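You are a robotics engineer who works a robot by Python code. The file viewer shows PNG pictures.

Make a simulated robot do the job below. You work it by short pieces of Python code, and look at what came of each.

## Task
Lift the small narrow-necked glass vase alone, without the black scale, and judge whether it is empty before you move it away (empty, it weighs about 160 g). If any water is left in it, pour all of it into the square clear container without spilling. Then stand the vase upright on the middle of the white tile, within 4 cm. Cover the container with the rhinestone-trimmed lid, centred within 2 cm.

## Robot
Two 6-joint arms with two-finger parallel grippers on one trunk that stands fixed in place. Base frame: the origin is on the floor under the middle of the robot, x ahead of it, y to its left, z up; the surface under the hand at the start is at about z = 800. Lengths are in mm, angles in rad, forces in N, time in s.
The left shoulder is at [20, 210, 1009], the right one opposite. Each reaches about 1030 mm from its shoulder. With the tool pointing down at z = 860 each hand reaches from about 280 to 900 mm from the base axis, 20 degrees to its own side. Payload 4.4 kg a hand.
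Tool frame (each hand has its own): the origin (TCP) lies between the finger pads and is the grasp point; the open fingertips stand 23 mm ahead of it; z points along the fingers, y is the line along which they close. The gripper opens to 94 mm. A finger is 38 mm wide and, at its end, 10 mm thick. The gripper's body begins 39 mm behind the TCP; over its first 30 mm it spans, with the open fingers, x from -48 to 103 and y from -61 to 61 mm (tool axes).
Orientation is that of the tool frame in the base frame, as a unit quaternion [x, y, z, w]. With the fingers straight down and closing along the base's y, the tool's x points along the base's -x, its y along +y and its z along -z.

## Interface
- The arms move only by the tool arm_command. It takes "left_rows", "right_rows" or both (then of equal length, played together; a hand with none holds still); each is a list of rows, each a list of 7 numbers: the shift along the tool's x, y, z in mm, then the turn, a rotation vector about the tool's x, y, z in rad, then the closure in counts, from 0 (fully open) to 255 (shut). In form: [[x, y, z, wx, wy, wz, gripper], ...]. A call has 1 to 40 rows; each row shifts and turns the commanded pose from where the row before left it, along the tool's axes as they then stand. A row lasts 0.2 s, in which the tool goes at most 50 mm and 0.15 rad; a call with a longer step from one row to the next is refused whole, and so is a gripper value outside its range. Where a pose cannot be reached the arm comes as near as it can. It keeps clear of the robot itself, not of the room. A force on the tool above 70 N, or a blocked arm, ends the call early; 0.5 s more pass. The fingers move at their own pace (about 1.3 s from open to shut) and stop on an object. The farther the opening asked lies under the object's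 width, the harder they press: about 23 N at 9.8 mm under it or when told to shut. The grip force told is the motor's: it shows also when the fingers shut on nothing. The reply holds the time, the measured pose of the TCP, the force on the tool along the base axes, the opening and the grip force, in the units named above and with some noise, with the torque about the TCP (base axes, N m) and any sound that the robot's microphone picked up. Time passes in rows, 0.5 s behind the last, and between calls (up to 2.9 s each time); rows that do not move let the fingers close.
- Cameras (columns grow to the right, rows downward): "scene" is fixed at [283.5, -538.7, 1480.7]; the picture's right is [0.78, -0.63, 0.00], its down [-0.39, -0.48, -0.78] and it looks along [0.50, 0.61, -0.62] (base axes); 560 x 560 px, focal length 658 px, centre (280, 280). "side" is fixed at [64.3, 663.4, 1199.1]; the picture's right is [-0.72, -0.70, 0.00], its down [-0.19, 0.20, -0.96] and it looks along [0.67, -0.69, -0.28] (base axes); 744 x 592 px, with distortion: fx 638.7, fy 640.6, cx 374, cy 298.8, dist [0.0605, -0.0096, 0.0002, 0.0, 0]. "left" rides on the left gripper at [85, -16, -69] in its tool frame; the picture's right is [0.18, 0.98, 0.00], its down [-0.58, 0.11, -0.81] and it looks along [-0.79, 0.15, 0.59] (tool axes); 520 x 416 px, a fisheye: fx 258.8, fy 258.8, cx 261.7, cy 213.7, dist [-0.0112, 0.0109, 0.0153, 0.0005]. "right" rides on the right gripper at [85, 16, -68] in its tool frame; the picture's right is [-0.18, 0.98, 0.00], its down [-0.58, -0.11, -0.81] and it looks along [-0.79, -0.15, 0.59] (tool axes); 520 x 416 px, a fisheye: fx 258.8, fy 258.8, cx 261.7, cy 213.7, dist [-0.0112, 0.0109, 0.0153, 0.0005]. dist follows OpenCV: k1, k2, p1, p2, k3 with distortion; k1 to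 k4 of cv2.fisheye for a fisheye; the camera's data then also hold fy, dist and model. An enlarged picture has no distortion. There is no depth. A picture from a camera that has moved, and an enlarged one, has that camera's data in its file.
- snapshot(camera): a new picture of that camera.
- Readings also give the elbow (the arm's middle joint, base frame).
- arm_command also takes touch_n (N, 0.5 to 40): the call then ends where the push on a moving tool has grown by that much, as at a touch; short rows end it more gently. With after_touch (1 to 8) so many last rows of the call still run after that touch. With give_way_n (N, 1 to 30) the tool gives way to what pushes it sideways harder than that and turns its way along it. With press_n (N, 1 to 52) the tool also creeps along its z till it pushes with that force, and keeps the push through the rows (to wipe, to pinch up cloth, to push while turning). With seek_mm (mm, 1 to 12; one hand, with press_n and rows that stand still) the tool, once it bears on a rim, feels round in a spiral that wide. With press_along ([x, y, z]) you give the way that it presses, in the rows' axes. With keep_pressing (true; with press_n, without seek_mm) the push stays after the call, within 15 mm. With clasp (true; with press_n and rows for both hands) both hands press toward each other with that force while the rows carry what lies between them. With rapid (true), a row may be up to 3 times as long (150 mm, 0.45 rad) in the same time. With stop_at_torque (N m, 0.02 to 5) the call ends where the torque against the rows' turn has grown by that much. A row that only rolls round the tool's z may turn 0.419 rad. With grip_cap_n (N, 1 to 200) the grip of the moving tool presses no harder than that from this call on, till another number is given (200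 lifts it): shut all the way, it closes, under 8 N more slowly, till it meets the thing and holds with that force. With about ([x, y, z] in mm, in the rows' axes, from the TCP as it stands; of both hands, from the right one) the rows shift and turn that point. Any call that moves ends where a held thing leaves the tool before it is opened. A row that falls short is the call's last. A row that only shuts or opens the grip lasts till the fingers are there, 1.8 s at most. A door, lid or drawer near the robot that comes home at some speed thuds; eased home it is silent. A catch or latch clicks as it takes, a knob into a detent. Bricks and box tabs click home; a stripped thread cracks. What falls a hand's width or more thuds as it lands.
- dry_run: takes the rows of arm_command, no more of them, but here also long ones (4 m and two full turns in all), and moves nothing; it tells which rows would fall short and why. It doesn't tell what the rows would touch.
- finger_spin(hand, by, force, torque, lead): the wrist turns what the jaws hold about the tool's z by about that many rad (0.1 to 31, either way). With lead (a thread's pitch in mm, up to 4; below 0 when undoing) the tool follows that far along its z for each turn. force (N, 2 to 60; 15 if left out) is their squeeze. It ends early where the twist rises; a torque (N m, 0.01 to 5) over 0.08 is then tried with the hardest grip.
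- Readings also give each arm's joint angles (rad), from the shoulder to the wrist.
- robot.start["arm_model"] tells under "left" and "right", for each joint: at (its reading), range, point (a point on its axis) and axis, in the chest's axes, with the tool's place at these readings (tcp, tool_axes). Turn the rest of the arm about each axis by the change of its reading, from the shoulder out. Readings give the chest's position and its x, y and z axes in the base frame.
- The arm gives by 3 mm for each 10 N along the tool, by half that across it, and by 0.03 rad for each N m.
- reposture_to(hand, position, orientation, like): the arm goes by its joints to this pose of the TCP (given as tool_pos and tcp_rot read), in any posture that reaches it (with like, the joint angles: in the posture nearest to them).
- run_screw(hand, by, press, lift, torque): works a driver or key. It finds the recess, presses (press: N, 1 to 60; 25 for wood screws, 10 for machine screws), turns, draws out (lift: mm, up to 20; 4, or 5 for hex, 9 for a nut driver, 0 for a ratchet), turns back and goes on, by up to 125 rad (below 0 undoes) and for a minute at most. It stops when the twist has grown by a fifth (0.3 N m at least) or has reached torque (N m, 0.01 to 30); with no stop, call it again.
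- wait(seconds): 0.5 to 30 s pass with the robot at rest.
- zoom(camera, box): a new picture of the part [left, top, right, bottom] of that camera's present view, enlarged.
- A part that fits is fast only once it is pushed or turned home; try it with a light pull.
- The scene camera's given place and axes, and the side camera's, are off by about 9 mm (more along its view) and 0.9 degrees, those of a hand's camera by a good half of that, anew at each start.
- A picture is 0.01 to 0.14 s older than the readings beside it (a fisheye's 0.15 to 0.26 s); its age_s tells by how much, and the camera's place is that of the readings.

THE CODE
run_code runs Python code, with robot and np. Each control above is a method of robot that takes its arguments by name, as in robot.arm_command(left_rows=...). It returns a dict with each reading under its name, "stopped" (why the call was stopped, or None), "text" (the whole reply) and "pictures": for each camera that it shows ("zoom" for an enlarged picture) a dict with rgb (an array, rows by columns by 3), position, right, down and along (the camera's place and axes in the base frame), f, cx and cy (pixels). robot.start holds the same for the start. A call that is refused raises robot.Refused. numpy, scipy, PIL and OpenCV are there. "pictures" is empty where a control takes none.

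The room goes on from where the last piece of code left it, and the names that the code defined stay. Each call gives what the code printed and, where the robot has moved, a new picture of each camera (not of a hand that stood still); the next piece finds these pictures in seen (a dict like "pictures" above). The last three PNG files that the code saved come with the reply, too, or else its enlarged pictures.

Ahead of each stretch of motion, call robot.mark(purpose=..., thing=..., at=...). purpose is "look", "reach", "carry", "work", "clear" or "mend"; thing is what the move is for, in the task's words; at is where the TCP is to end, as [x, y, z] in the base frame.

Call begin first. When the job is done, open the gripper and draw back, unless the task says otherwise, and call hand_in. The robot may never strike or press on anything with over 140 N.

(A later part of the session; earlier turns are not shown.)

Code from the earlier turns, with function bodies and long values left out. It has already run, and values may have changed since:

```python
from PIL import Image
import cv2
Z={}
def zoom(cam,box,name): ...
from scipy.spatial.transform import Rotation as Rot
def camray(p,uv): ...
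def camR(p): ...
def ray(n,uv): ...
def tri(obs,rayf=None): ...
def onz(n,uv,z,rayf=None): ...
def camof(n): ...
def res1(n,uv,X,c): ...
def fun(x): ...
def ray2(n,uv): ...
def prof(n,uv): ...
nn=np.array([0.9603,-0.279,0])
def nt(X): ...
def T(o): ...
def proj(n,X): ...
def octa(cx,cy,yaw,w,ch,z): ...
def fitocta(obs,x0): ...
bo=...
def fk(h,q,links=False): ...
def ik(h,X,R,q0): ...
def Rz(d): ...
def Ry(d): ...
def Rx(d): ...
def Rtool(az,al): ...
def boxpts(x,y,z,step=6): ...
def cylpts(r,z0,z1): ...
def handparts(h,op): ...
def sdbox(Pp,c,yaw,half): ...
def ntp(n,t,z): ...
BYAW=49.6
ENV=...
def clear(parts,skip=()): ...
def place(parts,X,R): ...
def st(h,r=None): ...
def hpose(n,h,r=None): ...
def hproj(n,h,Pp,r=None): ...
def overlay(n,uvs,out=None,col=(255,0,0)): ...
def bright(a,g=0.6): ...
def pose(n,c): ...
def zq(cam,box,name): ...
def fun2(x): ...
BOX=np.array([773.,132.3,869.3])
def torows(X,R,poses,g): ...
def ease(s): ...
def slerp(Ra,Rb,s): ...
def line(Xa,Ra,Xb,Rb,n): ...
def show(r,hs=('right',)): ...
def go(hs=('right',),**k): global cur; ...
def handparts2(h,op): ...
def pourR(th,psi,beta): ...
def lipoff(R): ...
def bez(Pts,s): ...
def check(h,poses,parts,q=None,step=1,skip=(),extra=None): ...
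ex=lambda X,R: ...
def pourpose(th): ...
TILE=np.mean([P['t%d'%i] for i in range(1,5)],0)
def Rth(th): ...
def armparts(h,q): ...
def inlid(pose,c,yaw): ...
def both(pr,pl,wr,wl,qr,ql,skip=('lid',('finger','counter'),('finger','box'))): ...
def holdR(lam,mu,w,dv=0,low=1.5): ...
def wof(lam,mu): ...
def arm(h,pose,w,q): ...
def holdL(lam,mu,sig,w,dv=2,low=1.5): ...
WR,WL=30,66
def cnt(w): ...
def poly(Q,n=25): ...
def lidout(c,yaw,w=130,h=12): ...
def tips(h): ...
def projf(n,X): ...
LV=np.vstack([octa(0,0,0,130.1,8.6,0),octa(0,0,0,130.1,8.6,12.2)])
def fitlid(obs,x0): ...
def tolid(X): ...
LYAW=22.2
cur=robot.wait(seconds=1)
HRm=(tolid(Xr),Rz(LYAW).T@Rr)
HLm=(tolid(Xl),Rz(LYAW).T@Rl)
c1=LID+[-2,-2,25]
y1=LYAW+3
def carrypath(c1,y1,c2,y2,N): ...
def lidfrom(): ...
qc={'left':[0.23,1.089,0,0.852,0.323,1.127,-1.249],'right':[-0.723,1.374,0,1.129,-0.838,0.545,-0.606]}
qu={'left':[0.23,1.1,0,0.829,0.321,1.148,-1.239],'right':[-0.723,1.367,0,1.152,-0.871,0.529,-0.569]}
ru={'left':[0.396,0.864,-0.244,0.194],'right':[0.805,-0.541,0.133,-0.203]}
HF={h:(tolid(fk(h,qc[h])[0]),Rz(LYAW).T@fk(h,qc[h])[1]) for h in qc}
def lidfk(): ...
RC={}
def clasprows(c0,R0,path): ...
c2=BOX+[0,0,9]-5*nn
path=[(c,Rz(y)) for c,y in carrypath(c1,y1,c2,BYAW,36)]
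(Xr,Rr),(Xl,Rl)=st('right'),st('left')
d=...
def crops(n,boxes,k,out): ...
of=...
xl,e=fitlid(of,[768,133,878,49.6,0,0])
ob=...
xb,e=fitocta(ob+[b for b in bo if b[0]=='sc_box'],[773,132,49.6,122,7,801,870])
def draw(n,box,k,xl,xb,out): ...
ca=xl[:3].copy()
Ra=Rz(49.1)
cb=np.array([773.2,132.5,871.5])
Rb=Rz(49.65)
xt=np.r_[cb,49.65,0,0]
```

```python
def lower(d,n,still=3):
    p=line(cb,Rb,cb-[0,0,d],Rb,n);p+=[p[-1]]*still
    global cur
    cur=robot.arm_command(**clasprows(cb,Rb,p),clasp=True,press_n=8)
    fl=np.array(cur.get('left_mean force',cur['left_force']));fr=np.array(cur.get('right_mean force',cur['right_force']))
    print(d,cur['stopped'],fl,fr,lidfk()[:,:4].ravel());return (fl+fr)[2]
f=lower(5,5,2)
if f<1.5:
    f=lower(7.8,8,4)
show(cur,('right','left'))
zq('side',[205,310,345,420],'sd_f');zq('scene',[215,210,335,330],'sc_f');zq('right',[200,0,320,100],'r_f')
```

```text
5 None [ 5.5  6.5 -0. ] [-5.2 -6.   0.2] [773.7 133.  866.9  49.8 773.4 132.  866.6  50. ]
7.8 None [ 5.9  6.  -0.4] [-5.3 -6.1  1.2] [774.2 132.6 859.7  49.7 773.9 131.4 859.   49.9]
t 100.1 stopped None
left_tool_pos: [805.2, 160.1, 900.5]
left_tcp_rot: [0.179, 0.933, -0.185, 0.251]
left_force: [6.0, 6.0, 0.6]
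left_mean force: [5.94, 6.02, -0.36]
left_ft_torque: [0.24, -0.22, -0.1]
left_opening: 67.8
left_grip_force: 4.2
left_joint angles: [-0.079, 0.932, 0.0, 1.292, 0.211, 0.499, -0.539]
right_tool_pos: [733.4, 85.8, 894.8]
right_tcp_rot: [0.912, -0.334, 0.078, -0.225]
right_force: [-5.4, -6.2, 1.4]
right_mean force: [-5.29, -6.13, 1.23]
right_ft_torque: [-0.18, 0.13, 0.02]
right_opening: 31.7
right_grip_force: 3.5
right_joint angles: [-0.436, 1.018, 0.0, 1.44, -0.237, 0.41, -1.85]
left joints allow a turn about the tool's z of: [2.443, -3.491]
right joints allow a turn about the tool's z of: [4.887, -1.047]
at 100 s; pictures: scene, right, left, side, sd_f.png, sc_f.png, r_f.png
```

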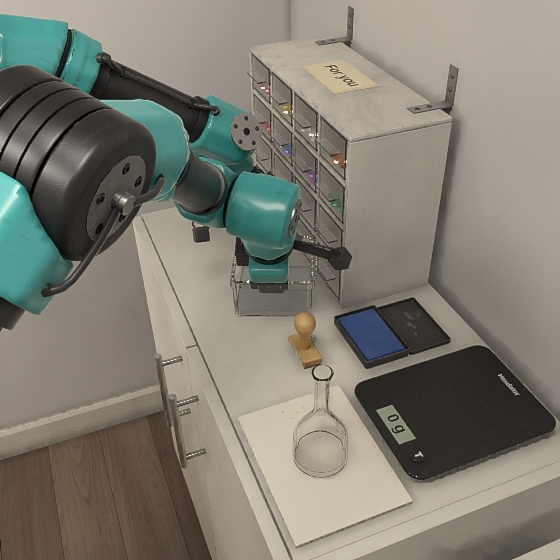

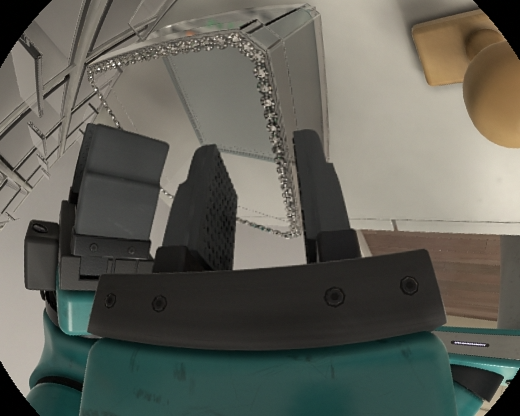

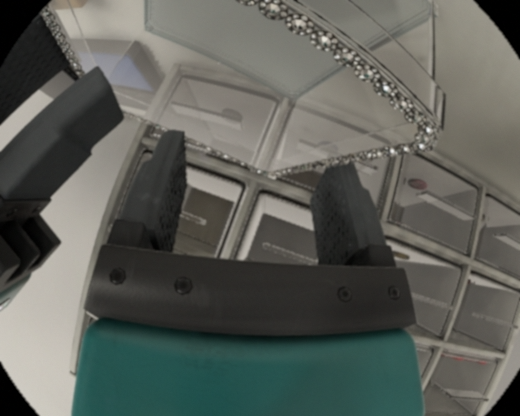

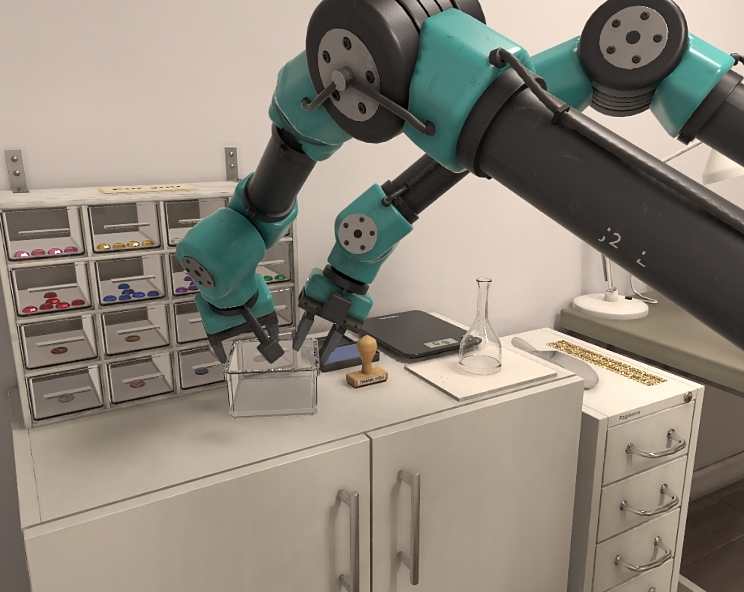

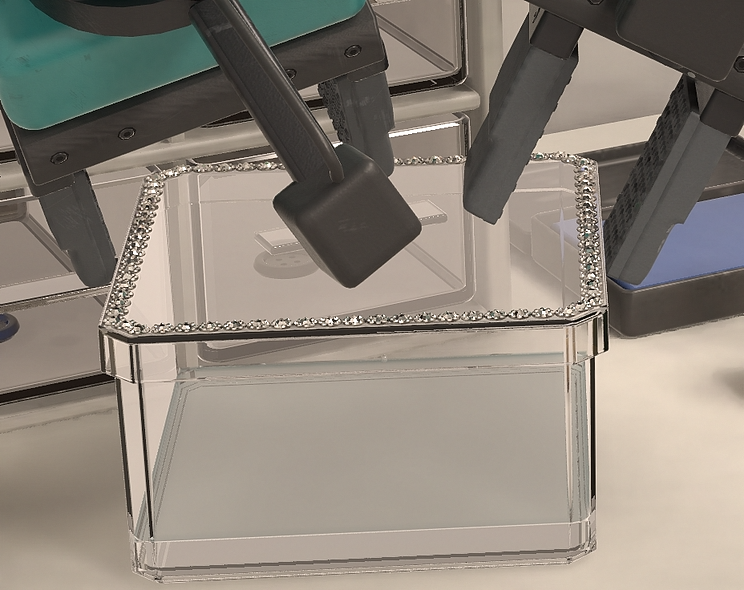

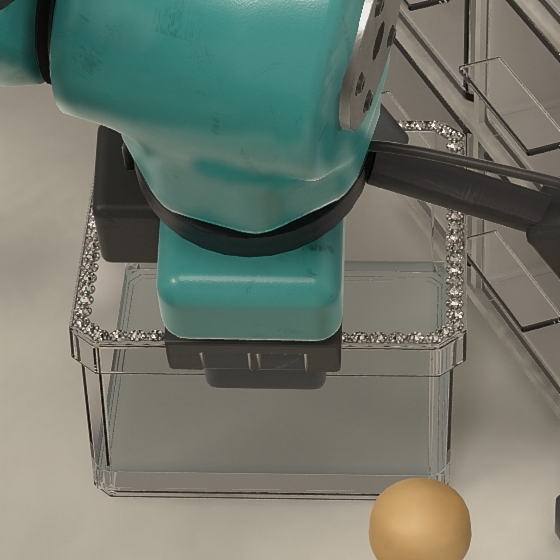

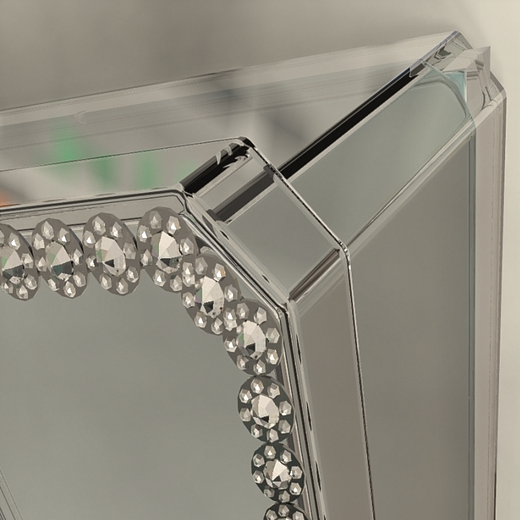

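```python
f=lower(1.0,2,4)
zq('side',[205,310,345,420],'sd_f');zq('scene',[215,210,335,330],'sc_f')
xt=np.r_[773.2,132.5,858.6,49.65,0,0]
Image.fromarray(np.hstack([draw('sd_f',(90,290,110,110),5,xt,xb,0),draw('sd_f',(530,280,110,110),5,xt,xb,0)])).save('c1.png')
Image.fromarray(np.hstack([draw('sc_f',(45,300,100,100),5,xt,xb,0),draw('sc_f',(390,300,100,100),5,xt,xb,0),draw('sc_f',(390,100,100,100),5,xt,xb,0)])).save('c2.png')
(Xr,Rr),(Xl,Rl)=st('right'),st('left');U=Rz(BYAW)[:,0]
Xr1=Xr-9*U+[0,0,1.5];Xl1=Xl+9*U+[0,0,1.5]
XrE=np.array([620,-10,1080.]);XlE=np.array([690,270,1080.])
N=16;ss=[ease(s) for s in np.arange(1,N+1)/N]
pr=line(Xr,RC['right'],Xr1,RC['right'],5)+[(bez([Xr1,Xr1+[0,0,50]-2*U,Xr1+[-20,-10,110],XrE],s),RC['right']) for s in ss]
pl=line(Xl,RC['left'],Xl1,RC['left'],5)+[(bez([Xl1,Xl1+[0,3,50],Xl1+[-20,30,110],XlE],s),RC['left']) for s in ss]
ENV['lid']=[(np.array([773.2,132.5,865.7]),BYAW,[65,65,7.])]
qr,ql=np.array(cur['right_joint angles']),np.array(cur['left_joint angles'])
for a,b in list(zip(pr,pl))[4:]:
    qr,ql,e,ca_,cb_,dm=both(a,b,WR,WL,qr,ql,skip=());print(np.degrees(qr[3:]).round(),np.degrees(ql[3:]).round(),ca_,cb_,dm[0])
```

```text
1.0 None [5.6 6.2 0.8] [-5.3 -5.5  2.6] [773.5 132.8 859.1  49.8 774.3 131.5 859.   50. ]
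[  85.  -14.   22. -107.] [ 72.  12.  31. -31.] (7.8, 'finger', 'lid') (7.9, 'finger', 'lid') (39.7, 'finger', 'finger')
[  85.  -14.   22. -107.] [ 72.  12.  31. -31.] (7.9, 'finger', 'lid') (8.0, 'finger', 'lid') (39.8, 'finger', 'finger')
[  85.  -13.   22. -107.] [ 72.  12.  31. -31.] (8.5, 'finger', 'lid') (8.3, 'finger', 'lid') (40.4, 'finger', 'finger')
[  85.  -13.   23. -107.] [ 72.  12.  32. -30.] (13.4, 'finger', 'lid') (10.5, 'finger', 'lid') (41.5, 'finger', 'finger')
[  85.  -13.   24. -107.] [ 72.  12.  32. -30.] (22.7, 'finger', 'lid') (13.3, 'finger', 'handles') (43.5, 'finger', 'finger')
[  85.  -13.   25. -107.] [ 72.  11.  33. -29.] (34.7, 'finger', 'lid') (13.2, 'finger', 'handles') (47.0, 'finger', 'finger')
[  86.  -13.   26. -107.] [ 73.  11.  34. -29.] (44.1, 'finger', 'stamp') (22.7, 'finger', 'handles') (52.0, 'finger', 'finger')
[  87.  -12.   27. -107.] [ 74.  11.  35. -29.] (54.3, 'finger', 'stamp') (38.8, 'finger', 'handles') (59.3, 'finger', 'finger')
[  88.  -12.   27. -107.] [ 75.  11.  35. -28.] (67.8, 'finger', 'stamp') (43.6, 'finger', 'handles') (69.3, 'finger', 'finger')
[  90.  -12.   28. -106.] [ 77.  11.  36. -29.] (84.3, 'finger', 'stamp') (50.5, 'finger', 'handles') (83.2, 'finger', 'finger')
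[  92.  -12.   28. -106.] [ 79.  11.  37. -29.] (102.8, 'finger', 'stamp') (67.2, 'finger', 'handles') (100.3, 'finger', 'finger')
[  94.  -12.   29. -106.] [ 82.  11.  38. -29.] (121.1, 'finger', 'stamp') (89.2, 'finger', 'handles') (121.1, 'finger', 'finger')
[  97.  -12.   29. -106.] [ 84.  11.  38. -30.] (137.9, 'finger', 'handles') (110.3, 'finger', 'handles') (143.8, 'finger', 'finger')
[  99.  -12.   30. -106.] [ 86.  11.  39. -31.] (150.3, 'body', 'vase') (124.4, 'finger', 'handles') (166.0, 'finger', 'finger')
[ 101.  -12.   30. -107.] [ 87.  11.  39. -31.] (152.3, 'body', 'vase') (138.4, 'finger', 'handles') (184.9, 'finger', 'finger')
[ 102.  -12.   30. -107.] [ 89.  12.  40. -32.] (152.7, 'finger', 'vase') (148.7, 'finger', 'handles') (197.9, 'finger', 'finger')
[ 103.  -11.   31. -107.] [ 89.  12.  40. -32.] (152.0, 'finger', 'vase') (152.6, 'finger', 'handles') (202.6, 'finger', 'finger')
at 102 s; pictures: scene, side, sc_f.png, c1.png, c2.png
```

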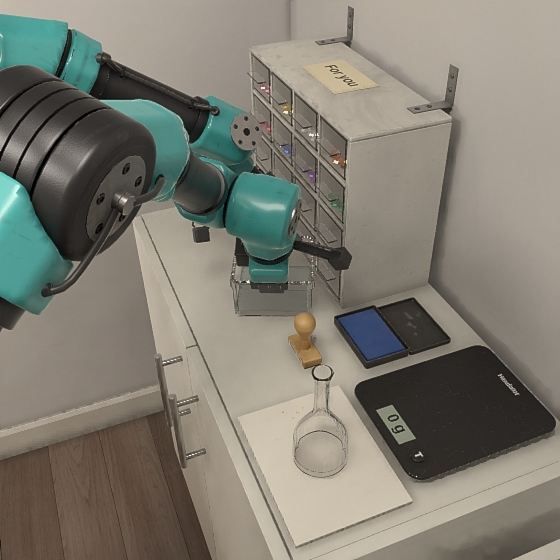

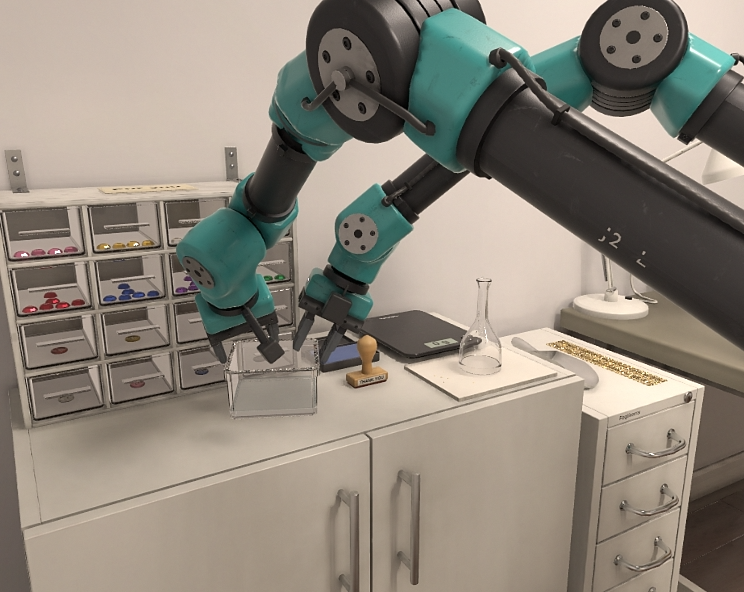

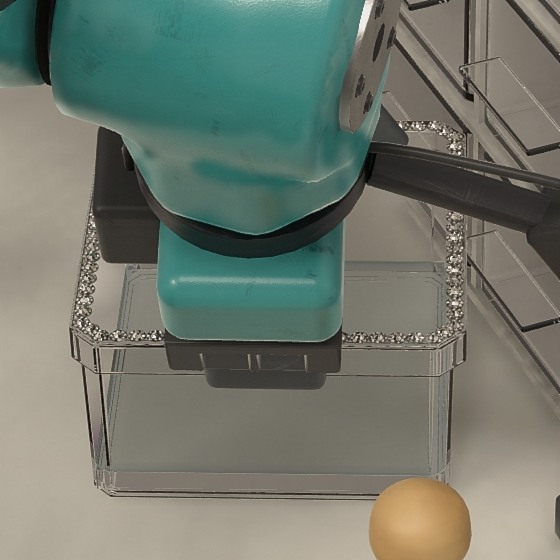

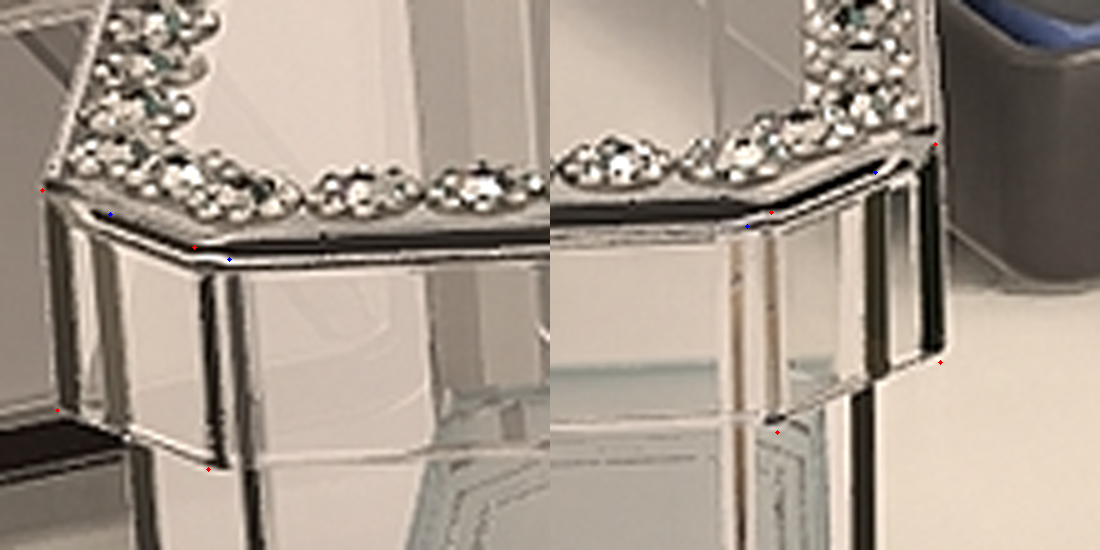

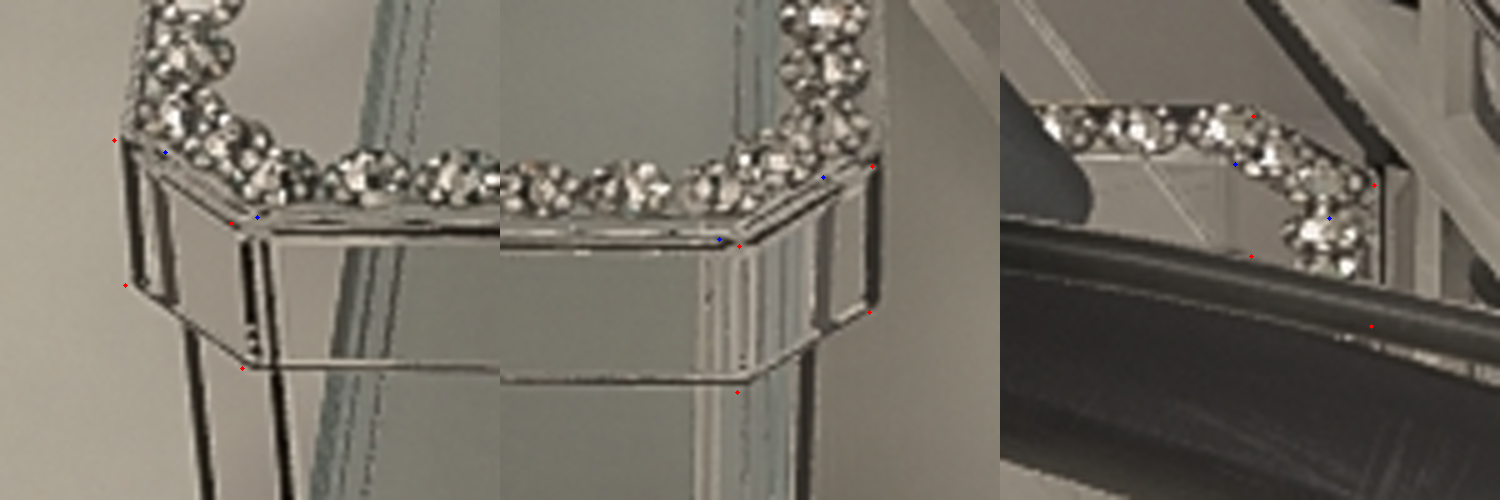

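```python
gr=[cnt(WR)]*13+[0]*8;gl=[cnt(WL)]*13+[0]*8
rr=torows(Xr,RC['right'],pr,gr);rl=torows(Xl,RC['left'],pl,gl)
robot.mark(purpose='clear',thing='rhinestone-trimmed lid',at=XrE.tolist())
go(('right','left'),right_rows=rr,left_rows=rl)
zq('side',[205,310,345,420],'sd_e');zq('scene',[215,210,335,330],'sc_e');zq('scene',[225,340,435,550],'sc_ev')
```

```text
t 106.0 stopped None
left_tool_pos: [686.1, 267.3, 1079.4]
left_tcp_rot: [0.175, 0.934, -0.189, 0.249]
left_force: [0.2, 0.6, 0.2]
left_ft_torque: [-0.01, -0.02, 0.04]
left_opening: 94.0
left_grip_force: 0.0
left_joint angles: [-0.024, 0.483, 0.0, 1.569, 0.204, 0.681, -0.553]
right_tool_pos: [619.1, -7.4, 1076.3]
right_tcp_rot: [0.912, -0.331, 0.081, -0.23]
right_force: [0.3, -0.2, -0.3]
right_ft_torque: [0.01, -0.01, 0.03]
right_opening: 94.2
right_grip_force: 0.0
right_joint angles: [-0.478, 0.538, 0.0, 1.799, -0.202, 0.52, -1.861]
left joints allow a turn about the tool's z of: [2.443, -3.491]
right joints allow a turn about the tool's z of: [4.887, -1.047]
at 106 s; pictures: scene, right, left, side, sd_e.png, sc_e.png, sc_ev.png
```

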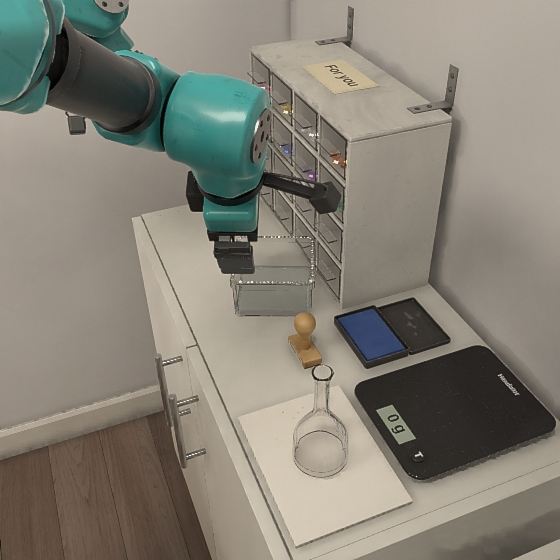

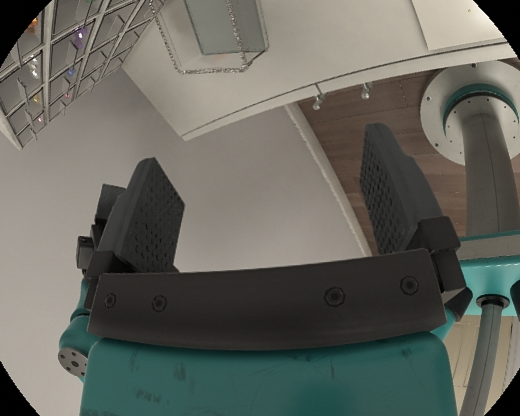

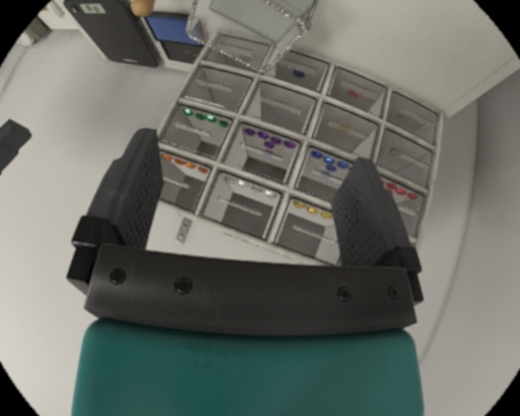

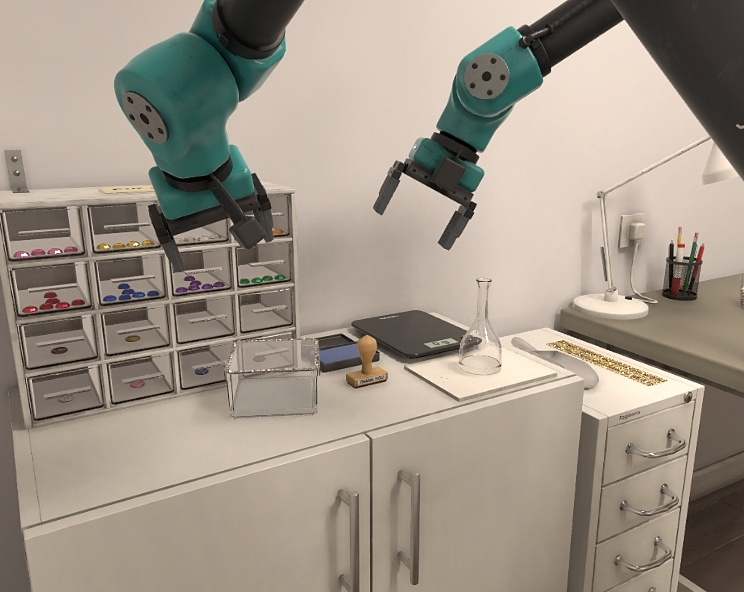

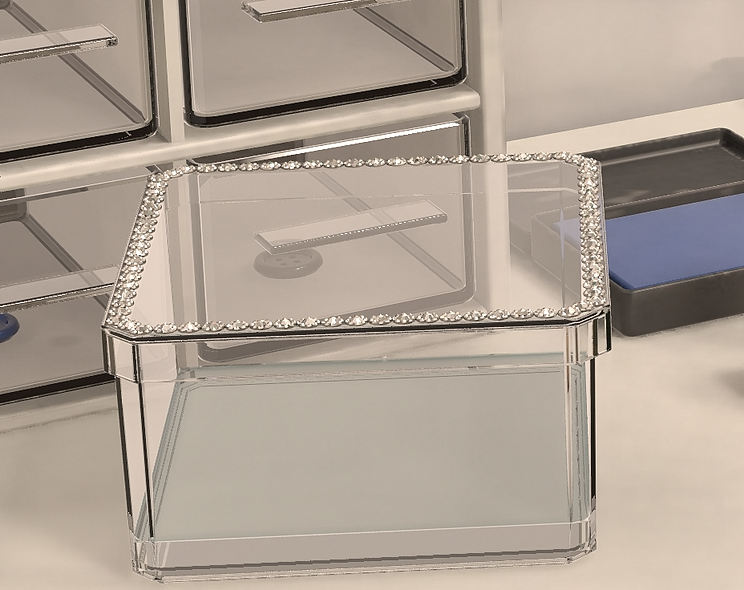

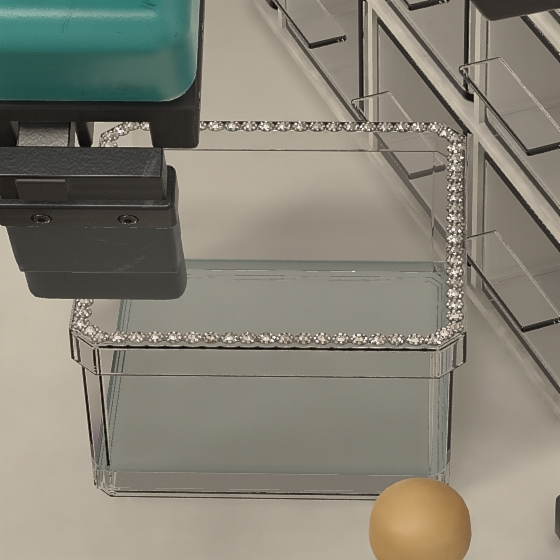

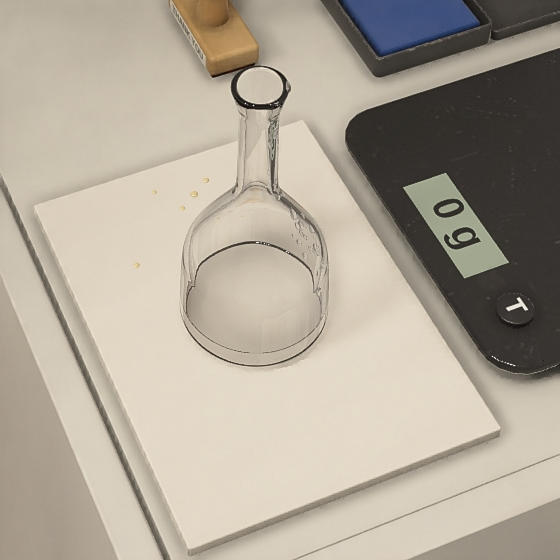

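```python
m=tri([('sc_ev',(260,88)),('side0',(484,280))],ray2);print('vase mouth',m,'tile',TILE)
oe=[('sd_e',0,(104,372)),('sd_e',0,(133,383)),('sd_e',0,(577,365)),('sd_e',0,(611,350)),('sd_e',1,(101,327)),('sd_e',1,(610,306)),('sc_e',0,(72,359)),('sc_e',0,(96,375)),('sc_e',0,(441,378)),('sc_e',0,(467,362)),('sc_e',1,(467,135)),('sc_e',1,(443,122))]
print('lid',fitlid(oe,[773,132,859,49.6,0,0]),'container',xb)
```

```text
vase mouth (array([ 615. , -166.7,  956.3]), array([0.3, 0.3])) tile [ 615.3 -165.9  805.9]
lid (array([773.6, 131.4, 858.8,  49.7,   0.1,  -0.4]), np.float64(1.4542239153795435)) container [773.2 132.5  49.6 123.8   6.7 801.1 868.8]
at 106 s; pictures: none, as the robot has not moved
```

Request:
hand_in()

```text
Handed in.
```

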